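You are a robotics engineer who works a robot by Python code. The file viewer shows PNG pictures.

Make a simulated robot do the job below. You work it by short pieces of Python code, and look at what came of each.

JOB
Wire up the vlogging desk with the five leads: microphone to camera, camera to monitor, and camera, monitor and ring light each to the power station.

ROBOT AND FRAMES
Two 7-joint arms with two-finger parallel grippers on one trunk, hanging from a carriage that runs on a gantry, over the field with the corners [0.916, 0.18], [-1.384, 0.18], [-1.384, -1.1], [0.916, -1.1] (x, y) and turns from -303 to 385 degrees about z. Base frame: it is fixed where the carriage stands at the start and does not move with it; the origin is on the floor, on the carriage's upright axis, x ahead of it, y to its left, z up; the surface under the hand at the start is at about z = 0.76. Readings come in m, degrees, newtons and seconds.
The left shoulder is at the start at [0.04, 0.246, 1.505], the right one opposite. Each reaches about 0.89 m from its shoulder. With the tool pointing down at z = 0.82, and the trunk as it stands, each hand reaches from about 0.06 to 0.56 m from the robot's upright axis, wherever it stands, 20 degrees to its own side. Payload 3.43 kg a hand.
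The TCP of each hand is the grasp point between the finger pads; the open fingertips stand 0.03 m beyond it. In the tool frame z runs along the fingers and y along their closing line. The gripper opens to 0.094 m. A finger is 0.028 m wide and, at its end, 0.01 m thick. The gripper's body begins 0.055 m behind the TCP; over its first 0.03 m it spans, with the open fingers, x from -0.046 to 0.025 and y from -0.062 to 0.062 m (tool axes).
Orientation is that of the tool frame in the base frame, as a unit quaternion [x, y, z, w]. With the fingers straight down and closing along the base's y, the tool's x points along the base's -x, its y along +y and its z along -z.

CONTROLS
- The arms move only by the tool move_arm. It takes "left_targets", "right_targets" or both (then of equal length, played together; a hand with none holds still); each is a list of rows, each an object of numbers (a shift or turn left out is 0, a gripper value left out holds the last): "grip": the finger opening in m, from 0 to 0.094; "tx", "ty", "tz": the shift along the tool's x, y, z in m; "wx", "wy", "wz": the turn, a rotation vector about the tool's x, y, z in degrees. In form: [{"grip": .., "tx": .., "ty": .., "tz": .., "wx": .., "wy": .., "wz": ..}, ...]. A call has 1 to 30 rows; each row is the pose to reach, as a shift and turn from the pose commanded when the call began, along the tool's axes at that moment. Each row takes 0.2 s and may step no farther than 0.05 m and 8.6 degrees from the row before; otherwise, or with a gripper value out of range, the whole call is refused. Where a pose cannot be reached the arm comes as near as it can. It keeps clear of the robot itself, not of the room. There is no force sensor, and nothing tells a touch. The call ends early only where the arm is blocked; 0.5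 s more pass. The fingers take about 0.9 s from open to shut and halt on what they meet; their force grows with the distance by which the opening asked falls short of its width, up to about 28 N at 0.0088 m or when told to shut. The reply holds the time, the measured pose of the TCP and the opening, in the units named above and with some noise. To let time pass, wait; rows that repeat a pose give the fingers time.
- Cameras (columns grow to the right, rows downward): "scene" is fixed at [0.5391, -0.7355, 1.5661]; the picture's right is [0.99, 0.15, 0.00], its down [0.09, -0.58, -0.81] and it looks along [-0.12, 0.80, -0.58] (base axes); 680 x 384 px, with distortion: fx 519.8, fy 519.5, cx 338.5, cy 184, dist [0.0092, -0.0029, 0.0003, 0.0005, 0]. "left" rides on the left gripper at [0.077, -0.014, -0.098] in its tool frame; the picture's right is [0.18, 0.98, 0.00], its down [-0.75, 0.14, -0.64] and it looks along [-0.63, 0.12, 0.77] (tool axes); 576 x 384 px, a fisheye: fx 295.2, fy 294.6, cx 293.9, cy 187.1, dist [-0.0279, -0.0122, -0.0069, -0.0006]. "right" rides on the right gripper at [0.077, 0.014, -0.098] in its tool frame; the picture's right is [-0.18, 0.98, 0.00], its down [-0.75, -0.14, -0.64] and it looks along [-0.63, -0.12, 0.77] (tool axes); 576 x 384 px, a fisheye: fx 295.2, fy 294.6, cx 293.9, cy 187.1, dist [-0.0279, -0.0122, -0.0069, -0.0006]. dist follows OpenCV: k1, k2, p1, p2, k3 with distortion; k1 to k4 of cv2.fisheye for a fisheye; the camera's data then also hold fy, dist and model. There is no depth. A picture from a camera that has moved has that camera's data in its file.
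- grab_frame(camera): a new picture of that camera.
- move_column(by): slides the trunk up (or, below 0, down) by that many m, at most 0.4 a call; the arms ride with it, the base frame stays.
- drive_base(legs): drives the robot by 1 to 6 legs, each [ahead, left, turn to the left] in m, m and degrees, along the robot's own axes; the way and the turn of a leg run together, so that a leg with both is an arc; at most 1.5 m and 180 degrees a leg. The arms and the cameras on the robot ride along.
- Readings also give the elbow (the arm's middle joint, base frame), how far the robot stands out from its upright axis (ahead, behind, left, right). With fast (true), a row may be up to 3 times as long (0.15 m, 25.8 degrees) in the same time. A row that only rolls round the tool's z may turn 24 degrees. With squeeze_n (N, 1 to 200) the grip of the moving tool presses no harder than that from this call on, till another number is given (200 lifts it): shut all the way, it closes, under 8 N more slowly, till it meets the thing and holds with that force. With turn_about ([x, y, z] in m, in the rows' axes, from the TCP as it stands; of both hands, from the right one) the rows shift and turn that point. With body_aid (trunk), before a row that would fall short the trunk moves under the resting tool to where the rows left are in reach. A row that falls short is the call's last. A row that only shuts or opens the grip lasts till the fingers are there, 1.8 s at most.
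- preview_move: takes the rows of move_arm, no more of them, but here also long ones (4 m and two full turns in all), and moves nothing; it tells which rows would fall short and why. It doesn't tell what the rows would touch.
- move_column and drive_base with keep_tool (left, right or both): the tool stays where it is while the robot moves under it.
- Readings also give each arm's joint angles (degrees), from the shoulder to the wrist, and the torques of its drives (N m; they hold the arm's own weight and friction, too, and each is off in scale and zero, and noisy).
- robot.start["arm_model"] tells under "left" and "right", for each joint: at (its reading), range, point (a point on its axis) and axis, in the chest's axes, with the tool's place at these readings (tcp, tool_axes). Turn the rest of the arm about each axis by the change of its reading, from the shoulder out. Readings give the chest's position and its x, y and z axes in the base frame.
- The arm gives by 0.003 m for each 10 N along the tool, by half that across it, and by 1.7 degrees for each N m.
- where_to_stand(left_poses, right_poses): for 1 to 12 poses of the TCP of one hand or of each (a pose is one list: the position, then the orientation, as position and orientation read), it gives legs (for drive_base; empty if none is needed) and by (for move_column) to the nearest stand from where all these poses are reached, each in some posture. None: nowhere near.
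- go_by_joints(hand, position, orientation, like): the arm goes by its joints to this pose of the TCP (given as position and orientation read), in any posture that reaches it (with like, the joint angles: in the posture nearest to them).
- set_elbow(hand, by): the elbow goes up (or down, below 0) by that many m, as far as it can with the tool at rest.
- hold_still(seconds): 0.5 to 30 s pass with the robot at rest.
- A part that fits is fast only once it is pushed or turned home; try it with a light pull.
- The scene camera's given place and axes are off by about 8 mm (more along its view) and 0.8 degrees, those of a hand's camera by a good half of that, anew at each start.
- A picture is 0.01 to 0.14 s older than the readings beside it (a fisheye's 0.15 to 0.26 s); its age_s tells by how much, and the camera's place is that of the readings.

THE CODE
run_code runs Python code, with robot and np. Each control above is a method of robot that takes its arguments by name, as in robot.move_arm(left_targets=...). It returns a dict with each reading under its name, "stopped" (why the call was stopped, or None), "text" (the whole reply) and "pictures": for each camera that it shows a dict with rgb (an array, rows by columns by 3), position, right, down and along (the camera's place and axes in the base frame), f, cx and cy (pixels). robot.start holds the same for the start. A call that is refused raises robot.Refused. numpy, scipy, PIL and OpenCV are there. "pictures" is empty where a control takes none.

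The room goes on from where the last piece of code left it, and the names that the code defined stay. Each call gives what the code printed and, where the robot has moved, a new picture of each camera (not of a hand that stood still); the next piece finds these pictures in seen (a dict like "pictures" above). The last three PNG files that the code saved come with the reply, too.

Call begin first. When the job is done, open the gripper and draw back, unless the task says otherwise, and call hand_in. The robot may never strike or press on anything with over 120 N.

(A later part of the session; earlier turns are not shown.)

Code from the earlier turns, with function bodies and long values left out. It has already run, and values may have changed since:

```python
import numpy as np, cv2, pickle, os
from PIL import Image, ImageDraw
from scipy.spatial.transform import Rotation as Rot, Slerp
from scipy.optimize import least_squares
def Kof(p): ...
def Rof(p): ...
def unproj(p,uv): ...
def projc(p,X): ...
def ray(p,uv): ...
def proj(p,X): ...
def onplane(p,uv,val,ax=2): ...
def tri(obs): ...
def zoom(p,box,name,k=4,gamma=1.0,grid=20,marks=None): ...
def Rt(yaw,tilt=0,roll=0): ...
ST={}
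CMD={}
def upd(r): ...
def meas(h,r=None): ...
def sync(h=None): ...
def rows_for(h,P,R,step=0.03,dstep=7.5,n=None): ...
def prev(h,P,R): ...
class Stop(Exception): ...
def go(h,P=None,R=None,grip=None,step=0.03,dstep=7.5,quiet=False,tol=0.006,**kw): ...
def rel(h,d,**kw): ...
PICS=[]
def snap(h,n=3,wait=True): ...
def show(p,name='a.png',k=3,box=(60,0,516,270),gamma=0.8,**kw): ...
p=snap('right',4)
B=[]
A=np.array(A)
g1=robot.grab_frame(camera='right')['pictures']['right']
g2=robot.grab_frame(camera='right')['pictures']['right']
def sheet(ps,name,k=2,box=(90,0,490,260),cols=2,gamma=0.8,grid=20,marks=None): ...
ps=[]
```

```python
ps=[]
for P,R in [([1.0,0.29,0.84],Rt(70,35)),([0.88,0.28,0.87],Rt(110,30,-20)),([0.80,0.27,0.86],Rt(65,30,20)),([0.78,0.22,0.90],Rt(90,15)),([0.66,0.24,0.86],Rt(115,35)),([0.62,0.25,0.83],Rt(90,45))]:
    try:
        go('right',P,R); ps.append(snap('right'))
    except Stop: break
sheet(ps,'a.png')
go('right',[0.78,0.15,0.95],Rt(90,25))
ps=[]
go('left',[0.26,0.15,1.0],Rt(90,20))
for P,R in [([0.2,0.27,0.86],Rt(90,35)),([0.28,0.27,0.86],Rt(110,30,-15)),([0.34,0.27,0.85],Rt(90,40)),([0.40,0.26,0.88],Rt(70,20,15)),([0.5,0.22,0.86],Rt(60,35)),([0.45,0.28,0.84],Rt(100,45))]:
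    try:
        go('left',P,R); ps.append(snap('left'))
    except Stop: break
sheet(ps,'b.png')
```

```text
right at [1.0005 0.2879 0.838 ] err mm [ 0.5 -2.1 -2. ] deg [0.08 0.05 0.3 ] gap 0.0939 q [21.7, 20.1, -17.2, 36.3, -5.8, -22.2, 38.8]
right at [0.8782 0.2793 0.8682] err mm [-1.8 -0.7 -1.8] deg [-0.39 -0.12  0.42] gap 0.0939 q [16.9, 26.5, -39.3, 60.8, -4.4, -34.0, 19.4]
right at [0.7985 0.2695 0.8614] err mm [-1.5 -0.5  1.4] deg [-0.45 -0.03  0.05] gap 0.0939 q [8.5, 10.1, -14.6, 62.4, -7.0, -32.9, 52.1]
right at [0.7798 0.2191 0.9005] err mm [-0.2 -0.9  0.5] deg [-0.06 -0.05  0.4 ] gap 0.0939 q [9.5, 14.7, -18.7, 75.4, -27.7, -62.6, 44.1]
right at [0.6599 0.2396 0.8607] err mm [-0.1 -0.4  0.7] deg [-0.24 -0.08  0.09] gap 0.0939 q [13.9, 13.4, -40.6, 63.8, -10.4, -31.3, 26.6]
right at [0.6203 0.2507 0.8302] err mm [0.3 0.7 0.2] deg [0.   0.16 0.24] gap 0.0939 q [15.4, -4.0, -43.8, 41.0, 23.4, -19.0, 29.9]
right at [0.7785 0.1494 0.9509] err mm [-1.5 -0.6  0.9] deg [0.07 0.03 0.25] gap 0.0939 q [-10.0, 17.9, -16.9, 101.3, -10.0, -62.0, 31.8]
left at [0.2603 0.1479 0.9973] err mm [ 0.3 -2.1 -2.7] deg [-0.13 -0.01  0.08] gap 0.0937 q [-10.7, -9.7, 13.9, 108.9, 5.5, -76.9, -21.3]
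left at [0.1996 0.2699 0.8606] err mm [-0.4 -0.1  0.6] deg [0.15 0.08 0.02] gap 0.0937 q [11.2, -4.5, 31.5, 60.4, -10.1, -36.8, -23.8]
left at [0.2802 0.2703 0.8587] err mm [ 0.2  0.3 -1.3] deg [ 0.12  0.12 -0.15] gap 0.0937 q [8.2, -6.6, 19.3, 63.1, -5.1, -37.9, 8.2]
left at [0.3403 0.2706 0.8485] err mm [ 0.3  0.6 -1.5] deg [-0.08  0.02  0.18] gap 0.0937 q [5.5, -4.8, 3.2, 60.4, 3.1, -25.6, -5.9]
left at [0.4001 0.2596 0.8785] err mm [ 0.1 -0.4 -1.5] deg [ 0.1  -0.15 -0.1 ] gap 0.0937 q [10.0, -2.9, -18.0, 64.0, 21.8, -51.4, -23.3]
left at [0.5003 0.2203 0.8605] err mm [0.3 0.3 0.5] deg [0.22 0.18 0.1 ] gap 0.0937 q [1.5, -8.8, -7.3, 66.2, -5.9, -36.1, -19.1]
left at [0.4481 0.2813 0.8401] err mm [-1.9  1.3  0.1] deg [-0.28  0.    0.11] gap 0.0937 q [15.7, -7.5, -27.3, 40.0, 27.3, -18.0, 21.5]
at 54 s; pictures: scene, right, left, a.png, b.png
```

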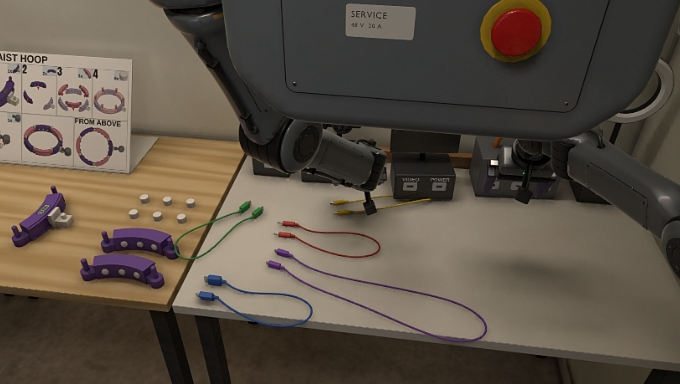

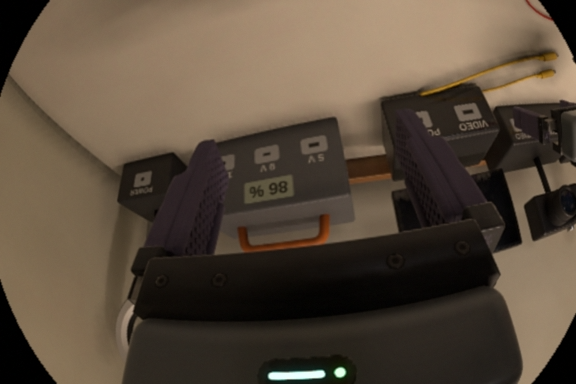

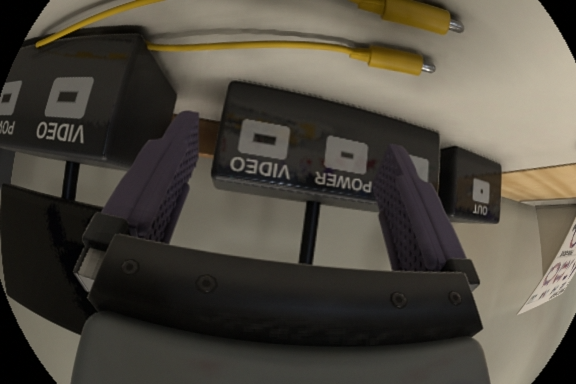

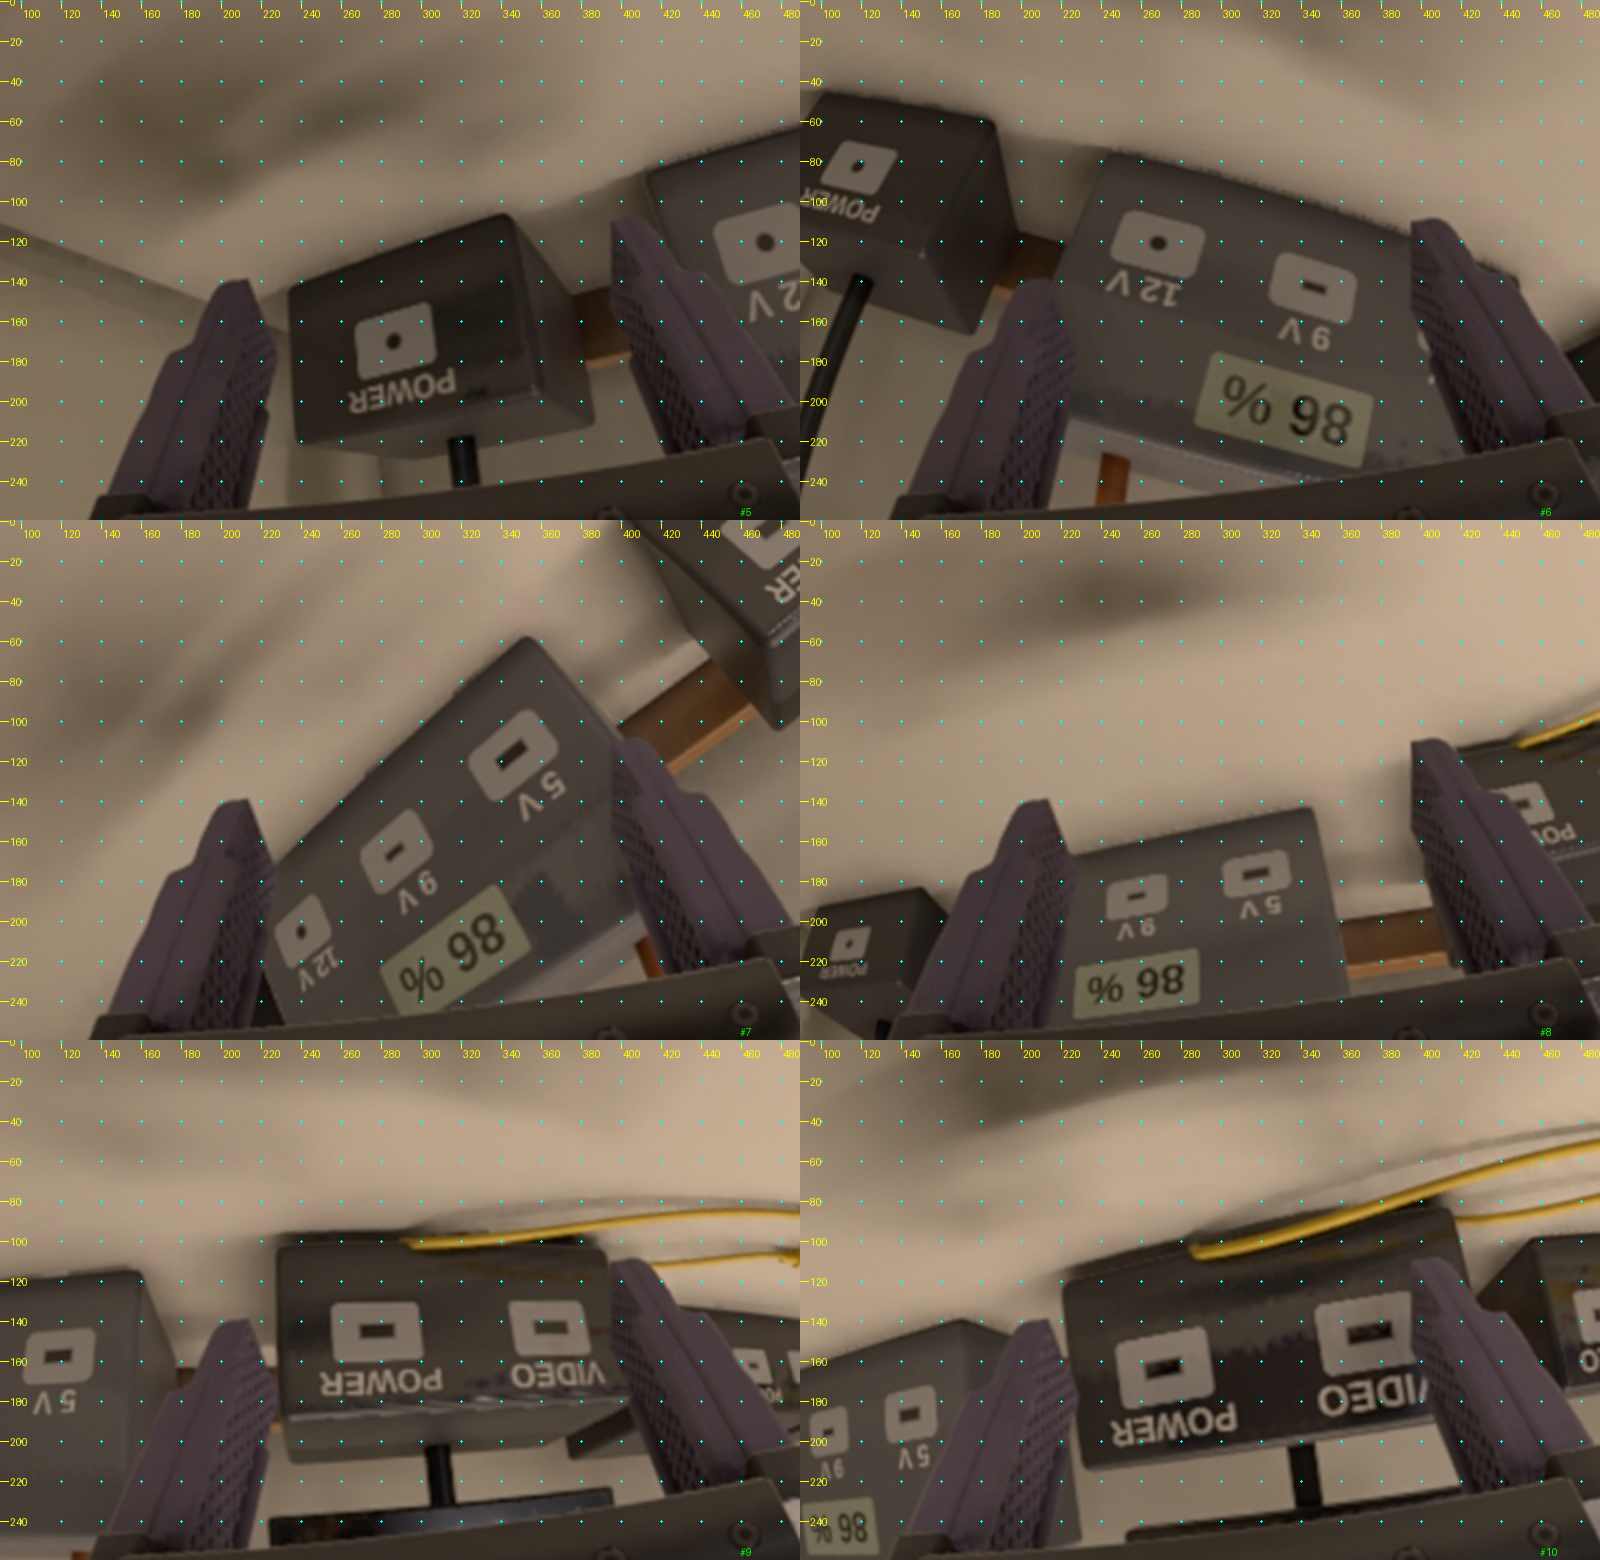

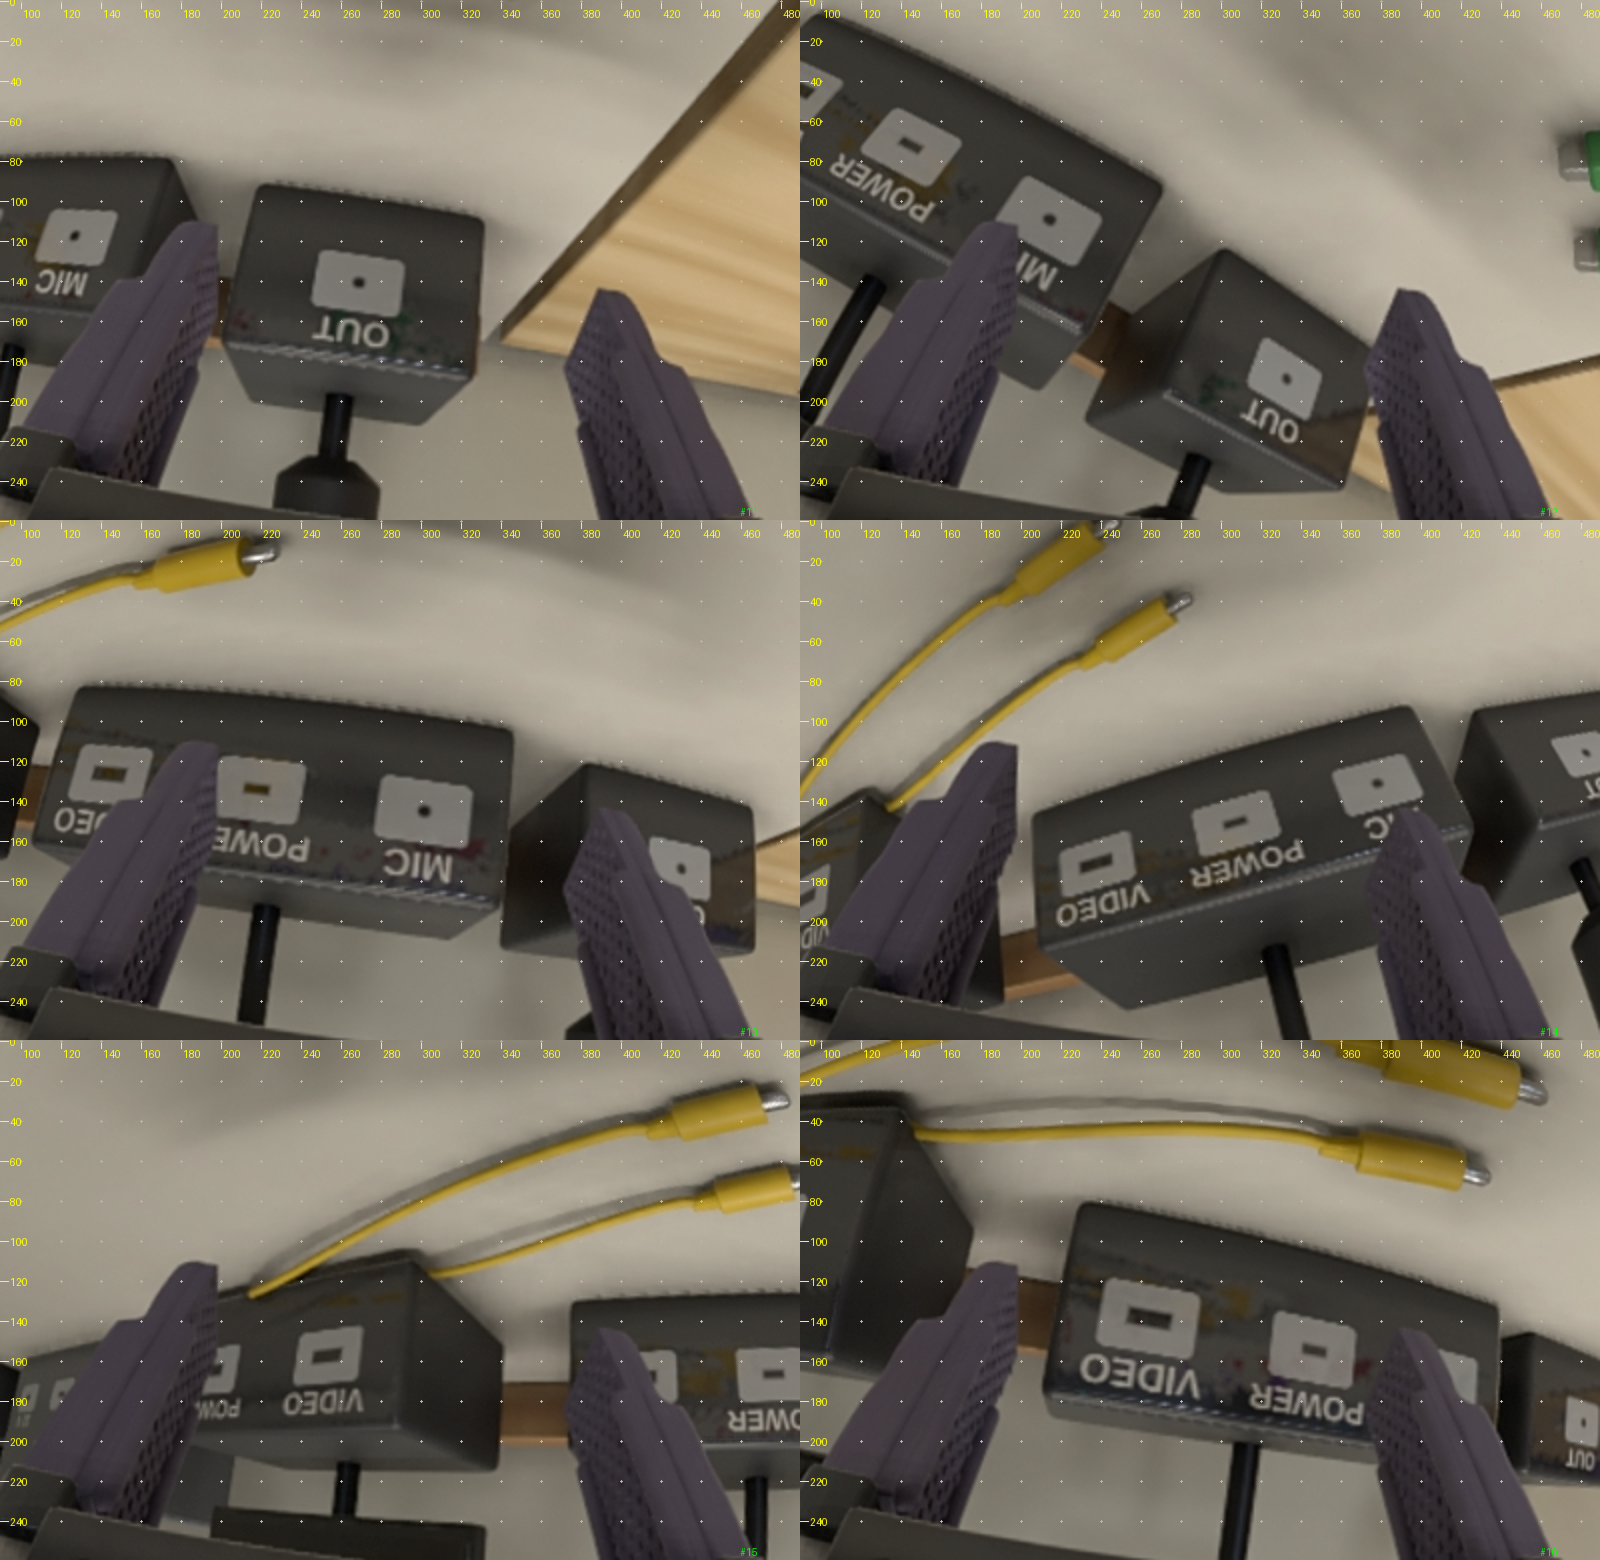

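```python
from scipy import ndimage as ndi
def gray(p): return p['rgb'].astype(np.float32)@np.array([.3,.55,.15],np.float32)
def hole(p,uv,rad=22,srch=5):
    g=gray(p); u,v=int(round(uv[0])),int(round(uv[1]))
    if u<rad or v<rad or u>=576-rad or v>=384-rad: return None
    c=g[v-rad:v+rad+1,u-rad:u+rad+1]; cs=ndi.gaussian_filter(c,0.8)
    s=cs[rad-srch:rad+srch+1,rad-srch:rad+srch+1]; iy,ix=np.unravel_index(s.argmin(),s.shape); iy+=rad-srch; ix+=rad-srch
    lo=cs[iy,ix]; hi=np.percentile(c[rad-11:rad+12,rad-11:rad+12],80)
    if hi-lo<15: return None
    lab,n=ndi.label(c<(lo+hi)/2); l=lab[iy,ix]
    if l==0: return None
    m=lab==l
    if m.sum()>450 or m[0].any() or m[-1].any() or m[:,0].any() or m[:,-1].any(): return None
    md=ndi.binary_dilation(m,iterations=2); ring=ndi.binary_dilation(md,iterations=2)&~md
    hi=np.median(c[ring])
    if np.percentile(c[ring],8)<hi-0.3*(hi-lo): return None
    lo2=np.median(c[m]) if m.sum()>40 else lo
    w=np.clip((hi-c)/(hi-lo2),0,1)*md; w[w<0.12]=0
    yy,xx=np.mgrid[:c.shape[0],:c.shape[1]]
    return np.array([(w*xx).sum()/w.sum()+u-rad,(w*yy).sum()/w.sum()+v-rad]),w.sum()
man={'monV':[(0,(336,122)),(9,(364,143)),(10,(374,146)),(15,(252,157))],
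'monP':[(0,(248,141)),(9,(278,144)),(10,(270,163))],
'v5':[(1,(268,157)),(2,(362,141)),(7,(345,117)),(8,(317,176))],
'v9':[(2,(281,156)),(3,(362,161)),(6,(346,143)),(7,(286,165))],
'v12':[(3,(284,169)),(6,(268,121)),(5,(471,120)),(7,(240,205))],
'ring':[(5,(286,170)),(3,(127,182)),(6,(118,82)),(4,(229,172))],
'mic':[(11,(268,140)),(12,(332,188)),(13,(430,174))],
'camM':[(11,(126,117)),(12,(214,109)),(13,(301,144)),(14,(378,130))],
'camP':[(12,(144,72)),(13,(217,134)),(14,(307,151)),(16,(346,154))],
'camV':[(13,(143,126)),(14,(237,171)),(16,(264,139)),(0,(461,127))]}
SK={}
for k,o in man.items():
    SK[k],e=tri([(PICS[i],uv) for i,uv in o]); print(k,SK[k],e)
def collect(ids,srch=5,keys=None):
    O=[]
    for i in ids:
        p=PICS[i]
        for k,X in SK.items():
            if keys and k not in keys: continue
            uv=proj(p,X)[0]; h=hole(p,uv,srch=srch)
            if h is not None and np.linalg.norm(h[0]-uv)<srch+4: O.append((i,k,h[0]))
    return O
OBS=collect(range(17)); print(len(OBS))
from collections import Counter; print(Counter(k for i,k,u in OBS))
```

```text
monV [0.5742 0.3041 0.8099] [[-3.0, -0.3], [2.5, 1.6], [-1.7, 1.9], [2.1, -2.2]]
monP [0.6413 0.3198 0.8061] [[-0.4, -0.7], [0.4, 1.6], [-0.3, -0.9]]
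v5 [0.7755 0.3524 0.8032] [[-1.3, 0.6], [-0.2, 1.2], [-0.6, -4.7], [-0.1, 2.1]]
v9 [0.839  0.3596 0.8015] [[-2.0, -0.1], [-0.6, 1.1], [0.7, 3.0], [-1.1, -3.1]]
v12 [0.9036 0.3682 0.7998] [[-2.4, 1.2], [-0.9, 2.6], [2.1, -1.2], [-1.3, -2.5]]
ring [1.0442 0.3651 0.8006] [[0.2, -1.9], [-1.5, -0.3], [-0.3, 1.7], [0.8, -0.0]]
mic [0.2122 0.36   0.8066] [[-0.3, -0.0], [0.2, 0.8], [-0.2, -0.6]]
camM [0.3283 0.3498 0.8052] [[0.3, -0.7], [-0.8, -0.7], [-0.5, -0.5], [1.5, 0.8]]
camP [0.3902 0.355  0.8045] [[-0.1, -0.3], [-0.4, -1.3], [1.1, -0.0], [-0.7, 1.0]]
camV [0.4512 0.3539 0.8055] [[-1.1, -1.2], [0.7, -1.2], [1.6, 0.6], [-0.9, 1.7]]
69
Counter({'v9': 10, 'monV': 8, 'v5': 8, 'camP': 8, 'camV': 7, 'monP': 6, 'v12': 6, 'camM': 6, 'ring': 5, 'mic': 5})
at 54 s; pictures: none, as the robot has not moved
```

```python
CAL={'left':np.zeros(6),'right':np.zeros(6)}
def campose(p,c):
    return p['nP']+p['nR']@c[:3], p['nR']@Rot.from_rotvec(c[3:]).as_matrix()
def applycal(p):
    if p['cam'] in CAL:
        P,R=campose(p,CAL[p['cam']]); p['position']=P; p['right'],p['down'],p['along']=R.T
    return p
def bundle(OBS,pts,perpic=True,sp=0.0003,sr=0.0008):
    keys=sorted({k for i,k,u in OBS}); ids=sorted({i for i,k,u in OBS})
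    x0=np.r_[CAL['left'],CAL['right'],np.concatenate([pts[k] for k in keys]),np.zeros(6*len(ids)*perpic)]
    nk=len(keys)
    grp={i:[(keys.index(k),u) for j,k,u in OBS if j==i] for i in ids}
    def f(x,full=True):
        C={'left':x[:6],'right':x[6:12]}; X=x[12:12+3*nk].reshape(-1,3); D=x[12+3*nk:].reshape(-1,6); res=[]
        for n,i in enumerate(ids):
            p=PICS[i]; P,R=campose(p,C[p['cam']]+(D[n] if perpic else 0))
            res.append(((projc(p,(X[[a for a,u in grp[i]]]-P)@R)-np.array([u for a,u in grp[i]]))/0.25).ravel())
        if not full: return np.concatenate(res)*0.25
        res.append(x[:12]/np.tile([.004]*3+[.008]*3,2))
        if perpic: res.append((D/np.array([sp]*3+[sr]*3)).ravel())
        return np.concatenate(res)
    s=least_squares(f,x0,loss='soft_l1',x_scale=1e-3); x=s.x
    cov=np.linalg.inv(s.jac.T@s.jac); sd=np.sqrt(np.diag(cov))
    e=f(x,False).reshape(-1,2); order=[(i,keys[a]) for i in ids for a,u in grp[i]]
    print('rms',np.sqrt((e**2).mean()),'worst',[(order[j],e[j].round(1).tolist()) for j in np.argsort(-np.linalg.norm(e,axis=1))[:5]])
    for n,h in enumerate(['left','right']): print(h,'mm',x[6*n:6*n+3]*1000,'deg',np.degrees(x[6*n+3:6*n+6]),'sd',sd[6*n:6*n+3]*1000,np.degrees(sd[6*n+3:6*n+6]))
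    if perpic: D=x[12+3*nk:].reshape(-1,6); print('per pic',D.std(0)[:3]*1000,np.degrees(D.std(0)[3:]))
    return {'left':x[:6],'right':x[6:12]},{k:x[12+3*j:15+3*j] for j,k in enumerate(keys)},{k:sd[12+3*j:15+3*j] for j,k in enumerate(keys)}
c,pts,sd=bundle(OBS,SK,False)
for k in pts: print(k,pts[k],sd[k]*1000)
c2,pts2,sd=bundle(OBS,SK,True)
for k in pts2: print(k,pts2[k],sd[k]*1000)
```

```text
rms 0.5979073617841266 worst [((10, 'monV'), [-1.8, -0.5]), ((13, 'camP'), [-1.1, -1.3]), ((13, 'camV'), [-1.3, -1.1]), ((4, 'v9'), [1.5, 0.8]), ((2, 'v5'), [-1.5, -0.6])]
left mm [ 1.5513 -0.8439  0.9062] deg [ 0.4422 -0.1766  0.0501] sd [0.4229 0.791  0.3544] [0.1622 0.0936 0.0803]
right mm [-6.4296 -0.0817 -5.9044] deg [-0.4202 -0.1022 -0.1105] sd [0.411  0.8307 0.3402] [0.142  0.0755 0.0488]
camM [0.3272 0.3499 0.803 ] [0.3303 0.4606 0.5373]
camP [0.3892 0.3535 0.8024] [0.3189 0.4092 0.4452]
camV [0.451  0.3567 0.8023] [0.2984 0.46   0.4412]
mic [0.2105 0.3622 0.8028] [0.3296 0.5065 0.6281]
monP [0.6487 0.3202 0.8072] [0.4817 0.5979 0.5087]
monV [0.5775 0.3102 0.8069] [0.274  0.3571 0.4541]
ring [1.0527 0.3656 0.8023] [0.7981 1.22   0.8132]
v12 [0.9086 0.3623 0.8029] [0.3038 0.5679 0.6187]
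v5 [0.7816 0.3533 0.802 ] [0.3307 0.5726 0.523 ]
v9 [0.8449 0.3575 0.8025] [0.3696 0.5923 0.5949]
rms 0.07878537945775652 worst [((3, 'monP'), [-0.3, -0.1]), ((2, 'monP'), [0.2, -0.2]), ((15, 'monV'), [0.2, 0.1]), ((1, 'monV'), [0.1, -0.2]), ((13, 'camV'), [-0.2, -0.0])]
left mm [ 1.9996 -1.7232  0.806 ] deg [ 0.1605 -0.1342 -0.1468] sd [0.6328 0.8987 0.6321] [0.1394 0.1172 0.0828]
right mm [-6.4394  0.3861 -5.8099] deg [-0.314  -0.0222 -0.0534] sd [0.5712 0.9178 0.6313] [0.1184 0.0851 0.0608]
per pic [0.3885 0.4141 0.302 ] [0.0208 0.026  0.0159]
camM [0.3268 0.3502 0.8027] [0.5621 0.6916 0.8391]
camP [0.3886 0.3539 0.8026] [0.5421 0.6645 0.8156]
camV [0.4504 0.3575 0.8024] [0.5276 0.7026 0.8083]
mic [0.21   0.3619 0.8027] [0.6449 0.842  0.9241]
monP [0.6486 0.3198 0.8075] [0.5291 0.6125 0.8205]
monV [0.5771 0.3104 0.8075] [0.4948 0.6136 0.796 ]
ring [1.0529 0.3658 0.8017] [1.1078 1.4247 1.108 ]
v12 [0.9086 0.3634 0.8022] [0.607  0.8325 0.9395]
v5 [0.7809 0.3529 0.8022] [0.5514 0.6626 0.8659]
v9 [0.8447 0.3581 0.8022] [0.5707 0.7154 0.8953]
at 54 s; pictures: none, as the robot has not moved
```

```python
CAL=c2; SK=pts2
for q in PICS: applycal(q)
_snap=snap
def snap(h,n=3,wait=True): return applycal(_snap(h,n,wait))
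def ortho(p,C,ax,ay,w,h,res=0.0001,gamma=0.8):
    nx,ny=int(w/res),int(h/res)
    a=(np.arange(nx)-nx/2+.5)*res; b=(np.arange(ny)-ny/2+.5)*res
    X=np.array(C)+a[None,:,None]*np.array(ax)+b[:,None,None]*np.array(ay)
    uv=proj(p,X.reshape(-1,3)).reshape(ny,nx,2).astype(np.float32)
    im=cv2.remap(p['rgb'],uv[...,0],uv[...,1],cv2.INTER_CUBIC)
    return (255*(im/255.)**gamma).astype(np.uint8)
def ticks(a,res,step=0.005,label=None):
    im=Image.fromarray(a); d=ImageDraw.Draw(im); h,w=a.shape[:2]; s=step/res
    for i in range(-int(w/2/s),int(w/2/s)+1):
        for j in range(-int(h/2/s),int(h/2/s)+1):
            x=w/2+i*s-.5;y=h/2+j*s-.5; d.point([(x,y),(x+1,y),(x-1,y),(x,y+1),(x,y-1)],fill=(0,255,255) if i and j else (255,0,255))
    if label: d.text((2,2),label,fill=(255,255,0))
    return np.array(im)
def tile(ims,cols,name):
    h,w=ims[0].shape[:2]; rows=-(-len(ims)//cols); S=np.zeros((rows*(h+2),cols*(w+2),3),np.uint8)
    for i,a in enumerate(ims): S[(i//cols)*(h+2):(i//cols)*(h+2)+h,(i%cols)*(w+2):(i%cols)*(w+2)+w]=a
    Image.fromarray(S).save(name)
def uv_(a): return np.array([np.cos(np.radians(a)),np.sin(np.radians(a)),0])
def ang(v): return np.degrees(np.arctan2(v[1],v[0]))
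YAW={}
for ks in(['camM','camP','camV'],['monV','monP'],['v5','v9','v12']):
    a=ang(SK[ks[-1]]-SK[ks[0]])+90
    for k in ks: YAW[k]=a
YAW['mic']=90;YAW['ring']=90;print(YAW)
best=dict(mic=11,camM=13,camP=16,camV=16,monV=0,monP=9,v5=2,v9=2,v12=3,ring=5)
tile([ticks(ortho(PICS[i],SK[k],uv_(YAW[k]-90),[0,0,-1],0.04,0.032,0.000125),0.000125,label=k) for k,i in best.items()],5,'a.png')
Cm=(SK['monV']+SK['monP'])/2
tile([ticks(ortho(PICS[i],Cm,uv_(YAW['monV']-90),[0,0,-1],0.2,0.12,0.00025,0.6),0.00025,0.01,label=str(i)) for i in (0,9,10,15)],2,'b.png')
```

```text
{'camM': np.float64(93.38799969207471), 'camP': np.float64(93.38799969207471), 'camV': np.float64(93.38799969207471), 'monV': np.float64(97.48170364787885), 'monP': np.float64(97.48170364787885), 'v5': np.float64(94.7027864063594), 'v9': np.float64(94.7027864063594), 'v12': np.float64(94.7027864063594), 'mic': 90, 'ring': 90}
at 54 s; pictures: a.png, b.png
```

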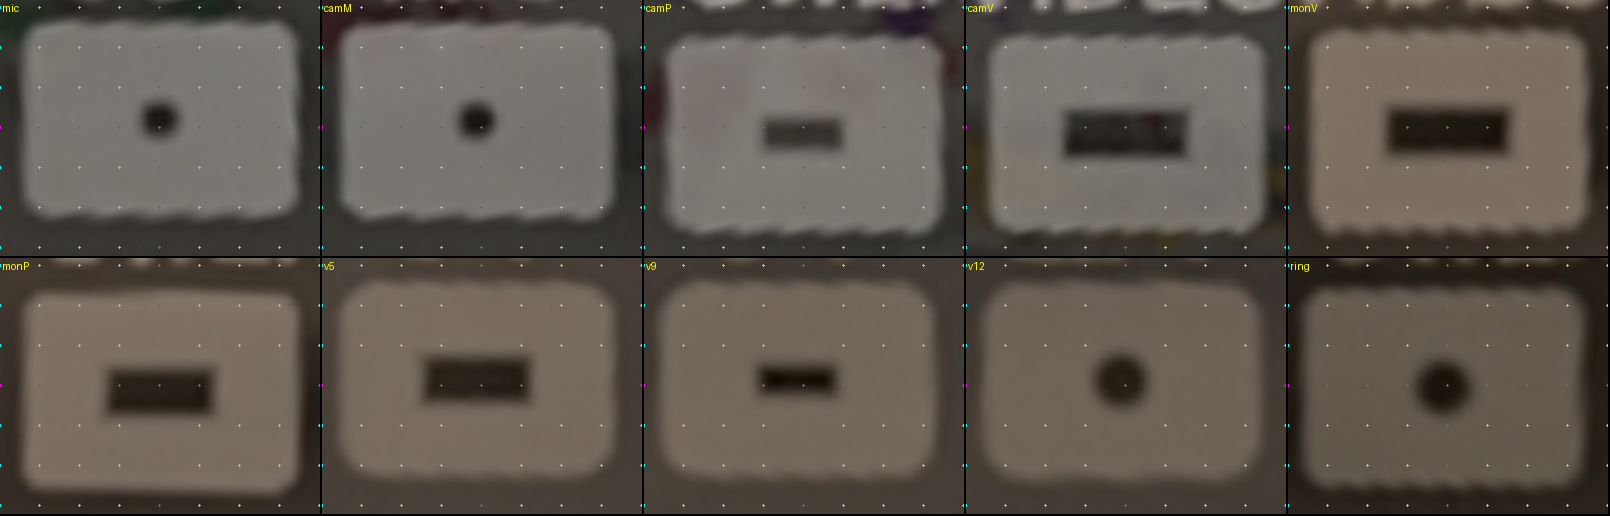

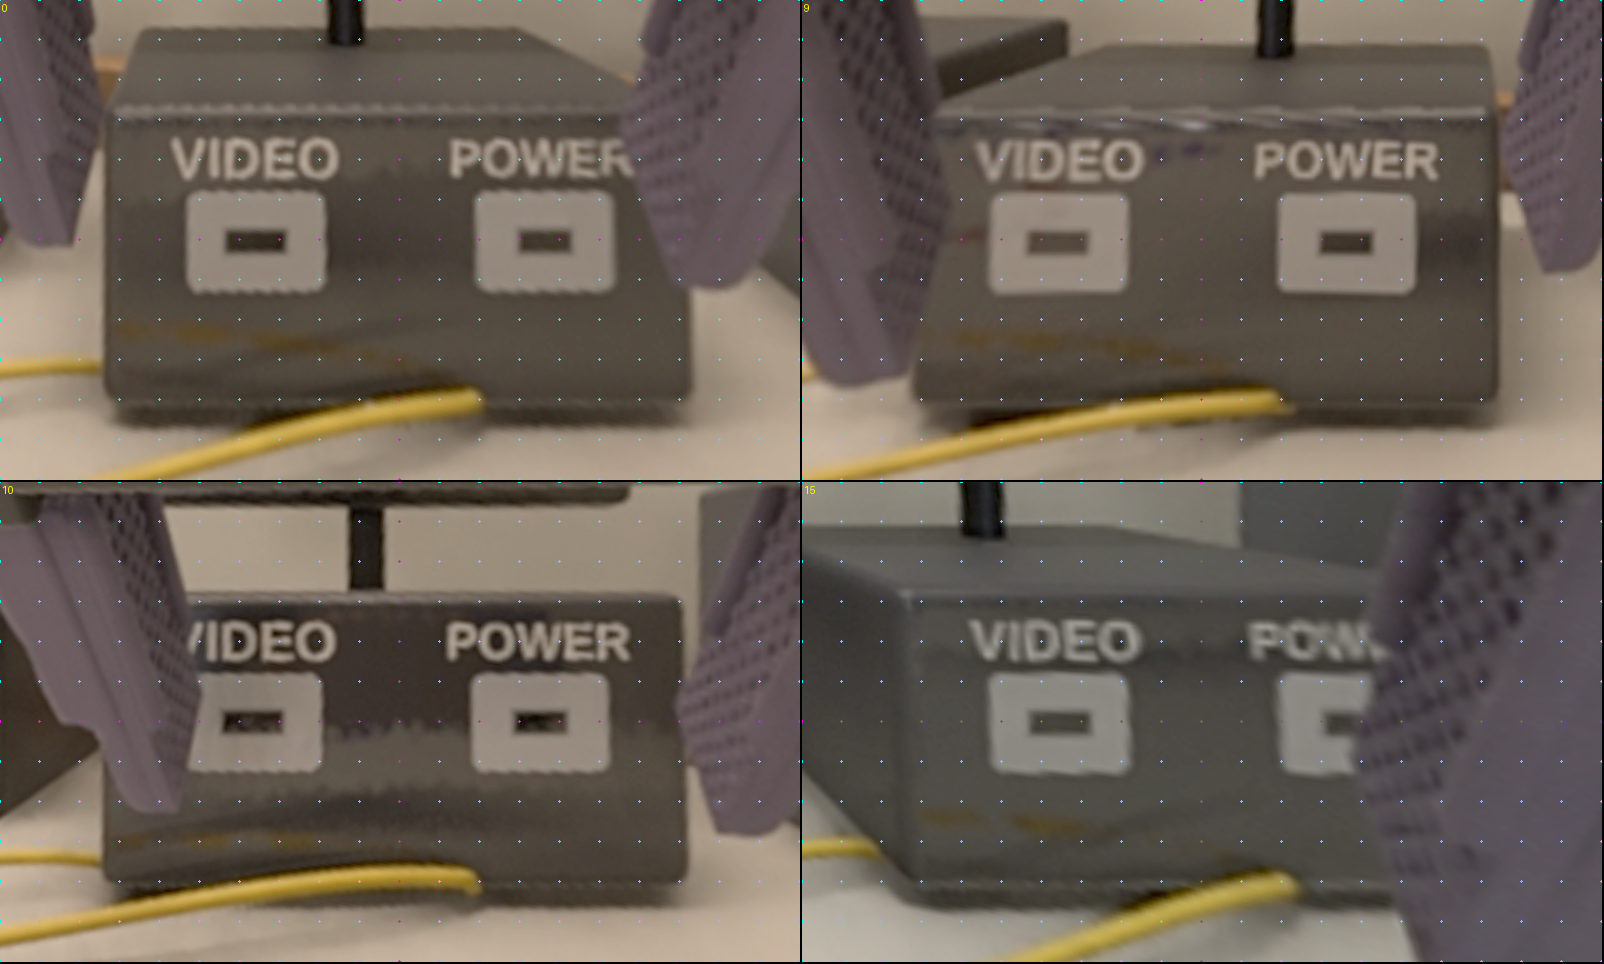

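```python
ps=[]
go('left',[0.45,0.24,0.86],Rt(70,40))
go('left',[0.48,0.26,0.82],Rt(45,45)); ps.append(snap('left',6))
go('left',[0.46,0.29,0.82],Rt(30,40)); ps.append(snap('left',6))
go('left',[0.36,0.2,0.92],Rt(70,30))
go('right',[0.74,0.2,0.88],Rt(110,35))
go('right',[0.73,0.27,0.82],Rt(135,45)); ps.append(snap('right',6))
go('right',[0.64,0.23,0.815],Rt(100,50)); ps.append(snap('right',6))
sheet(ps,'a.png',3,(170,60,440,230),2,0.55)
```

```text
left at [0.4509 0.2405 0.8583] err mm [ 0.9  0.5 -1.7] deg [-0.08  0.15 -0.14] gap 0.0937 q [6.1, 8.5, -28.6, 65.7, -2.6, -27.7, 14.5]
left at [0.4803 0.2596 0.8185] err mm [ 0.3 -0.4 -1.5] deg [-0.09  0.05  0.02] gap 0.0937 q [22.7, 6.4, -34.8, 34.2, -21.5, -2.1, 4.8]
left at [0.4609 0.2836 0.8216] err mm [ 0.9 -6.4  1.6] deg [ 0.52 -0.69  2.38] gap 0.0937 q [41.7, 2.3, -107.7, 11.2, -2.9, 27.2, 62.8]
!! time: 59.2
left_position: [0.4609, 0.2836, 0.8216]
left_orientation: [-0.261, 0.9, 0.098, 0.335]
left_finger_gap: 0.0937
left_joint angles: [41.7, 2.3, -107.7, 11.2, -2.9, 27.2, 62.8]
left_joint torques: [17.15, -1.69, 2.08, -0.82, 1.16, 0.18, -0.05]
left_elbow: [0.3299, -0.0111, 1.2464]
left hand out of reach, approached as far as the arm can: row 3 (row 3: the arm is stretched; short by 0.007 m and 3.0 degrees)
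right_position: [0.7778, 0.1496, 0.9504]
right_orientation: [0.692, -0.688, -0.154, -0.153]
right_finger_gap: 0.0939
right_joint angles: [-9.8, 18.4, -17.4, 101.4, -10.5, -62.1, 32.9]
right_joint torques: [6.4, 2.83, 3.37, 9.08, 0.4, 0.33, 0.11]
right_elbow: [0.9056, -0.264, 1.1821]
left joints allow a turn about the tool's z of: [250.0, -120.0]
trunk travel left (down, up): [-0.738, 0.043]
robot x, y, heading: [0.5552, -0.2746, 89.1]
stands out: [0.62, 0.094, 0.313, 0.417]
chest position: [0.5566, -0.2755, 1.5062]
chest axes: [[0.0166, 0.9999, 0.0], [-0.9999, 0.0166, 0.0], [0.0, 0.0, 1.0]]
Traceback (most recent call last):
  File "code12", line 5, in <module>
    go('left',[0.46,0.29,0.82],Rt(30,40)); ps.append(snap('left',6))
    ~~^^^^^^^^^^^^^^^^^^^^^^^^^^^^^^^^^^^
Stop: None
at 59 s; pictures: scene, left
```

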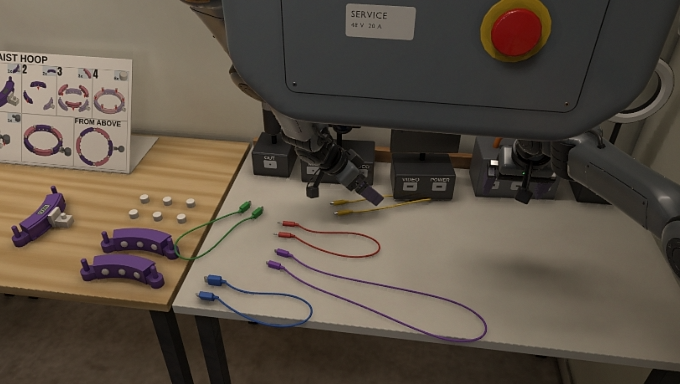

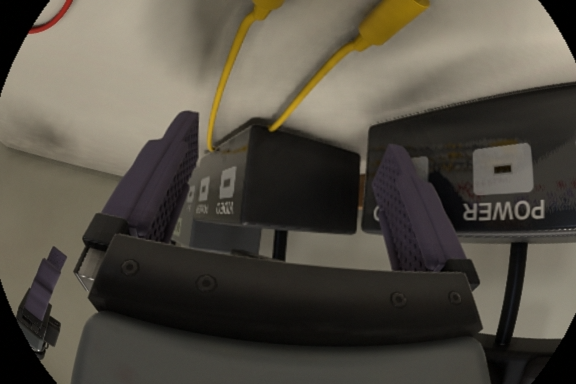

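```python
ps.append(snap('left',6))
go('left',[0.45,0.22,0.85],Rt(45,40))
go('left',[0.34,0.15,0.92],Rt(70,30))
go('right',[0.74,0.2,0.88],Rt(110,35))
print(prev('right',[0.73,0.26,0.82],Rt(130,45)))
go('right',[0.73,0.26,0.82],Rt(130,45)); ps.append(snap('right',6))
go('right',[0.64,0.23,0.815],Rt(100,50)); ps.append(snap('right',6))
sheet(ps,'a.png',3,(170,60,440,230),2,0.55)
```

```text
left at [0.4533 0.2206 0.8495] err mm [ 3.3  0.6 -0.5] deg [-0.25  0.04 -0.05] gap 0.0937 q [42.3, 27.5, -102.2, 63.1, -0.3, -8.1, 65.7]
left at [0.342  0.1497 0.9209] err mm [ 2.  -0.3  0.9] deg [0.23 0.12 0.23] gap 0.0937 q [40.1, 50.8, -95.6, 97.0, -7.9, -36.2, 82.7]
right at [0.7363 0.2001 0.8832] err mm [-3.7  0.1  3.2] deg [-0.28 -0.32  0.06] gap 0.0939 q [0.0, 18.3, -25.4, 80.1, -12.7, -36.2, 21.5]
every row is in reach
right at [0.7249 0.2562 0.8229] err mm [-5.1 -3.8  2.9] deg [-0.19  0.24  0.16] gap 0.0939 q [20.5, 13.4, -31.4, 38.5, -25.2, -0.9, 6.8]
!! time: 65.5
left_position: [0.3422, 0.1496, 0.9206]
left_orientation: [-0.556, 0.79, 0.15, 0.211]
left_finger_gap: 0.0937
left_joint angles: [40.1, 50.7, -95.5, 97.0, -7.8, -36.3, 82.8]
left_joint torques: [12.18, 5.81, 6.11, 4.6, 0.96, -0.01, 0.03]
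left_elbow: [0.0709, -0.0759, 1.3182]
right_position: [0.7249, 0.2562, 0.8229]
right_orientation: [0.837, -0.39, -0.348, -0.159]
right_finger_gap: 0.0939
right_joint angles: [20.5, 13.4, -31.4, 38.5, -25.2, -0.9, 6.8]
right_joint torques: [12.94, 2.74, 3.31, 7.16, 0.31, 0.57, 0.14]
right_elbow: [0.8682, -0.0958, 1.2028]
right joints allow a turn about the tool's z of: [210.0, -280.0]
trunk travel left (down, up): [-0.738, 0.043]
robot x, y, heading: [0.5552, -0.2746, 89.1]
stands out: [0.595, 0.094, 0.562, 0.381]
chest position: [0.5552, -0.2737, 1.5056]
chest axes: [[0.0166, 0.9999, 0.0], [-0.9999, 0.0166, 0.0], [0.0, 0.0, 1.0]]
Traceback (most recent call last):
  File "code13", line 7, in <module>
    go('right',[0.73,0.26,0.82],Rt(130,45)); ps.append(snap('right',6))
    ~~^^^^^^^^^^^^^^^^^^^^^^^^^^^^^^^^^^^^^
Stop: None
at 66 s; pictures: scene, right, left
```

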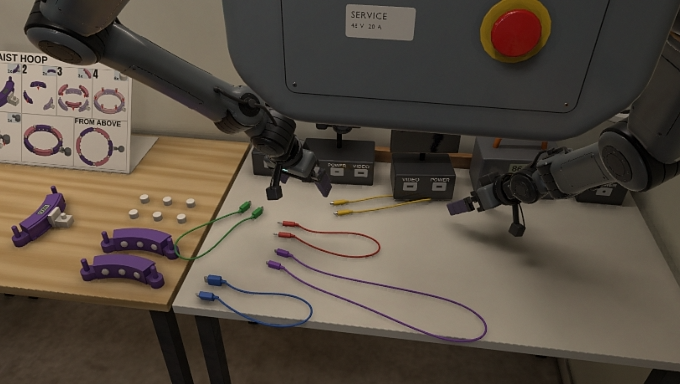

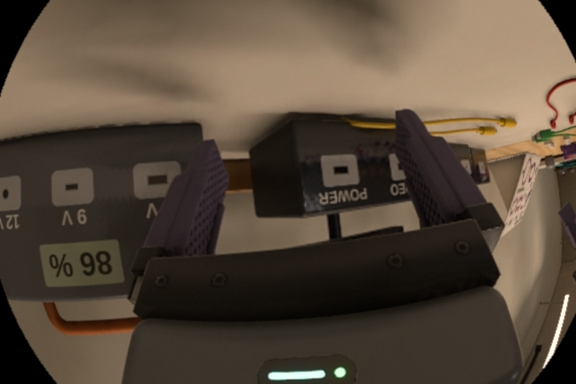

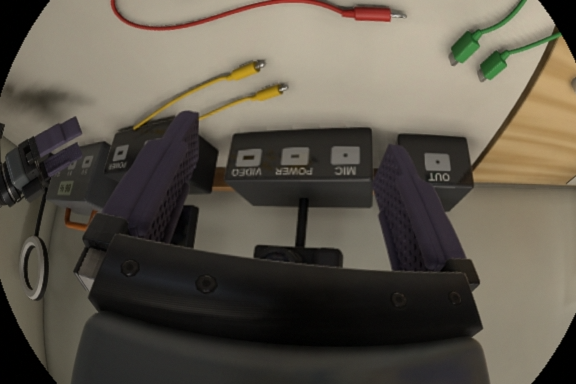

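```python
def go(h,P=None,R=None,grip=None,step=0.03,dstep=7.5,quiet=False,tol=0.009,gain=0.6,**kw):
    P=CMD[h][0] if P is None else np.array(P,float); R=CMD[h][1] if R is None else R
    rows=rows_for(h,P,R,step,dstep)
    if len(rows)>30:
        p0,R0_=CMD[h]; Rm=R0_@Rot.from_rotvec(Rot.from_matrix(R0_.T@R).as_rotvec()/2).as_matrix()
        go(h,(p0+P)/2,Rm,grip,step,dstep,True,tol,gain,**kw); return go(h,P,R,grip,step,dstep,quiet,tol,gain,**kw)
    if grip is not None:
        for q in rows:q['grip']=float(grip)
    r=upd(robot.move_arm(**{h+'_targets':rows},**kw))
    pm,Rm=meas(h); e=pm-P; ew=Rot.from_matrix(Rm@R.T).as_rotvec(degrees=True)
    CMD[h]=(P+gain*e,Rot.from_rotvec(gain*ew,degrees=True).as_matrix()@R)
    if not quiet: print(h,'at',pm,'err mm',np.round(e*1000,1),'deg',np.round(ew,2),'gap',r[h+'_finger_gap'],'q',r[h+'_joint angles'])
    if r['stopped'] or np.linalg.norm(e)>tol or np.linalg.norm(ew)>3 or 'out of reach' in r['text'] or 'blocked' in r['text']:
        print('!!',r['text']); sync(h); raise Stop(str(r['stopped']))
    return r
ps.append(snap('right',6))
go('right',[0.64,0.23,0.82],Rt(100,50)); ps.append(snap('right',6))
sheet(ps,'a.png',3,(170,60,440,230),2,0.55)
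```

```text
right at [0.6466 0.2334 0.8191] err mm [ 6.6  3.4 -0.9] deg [-0.05 -0.24 -0.09] gap 0.0939 q [7.2, -3.2, -25.7, 47.3, 11.5, -6.3, 8.6]
at 68 s; pictures: scene, right, a.png
```

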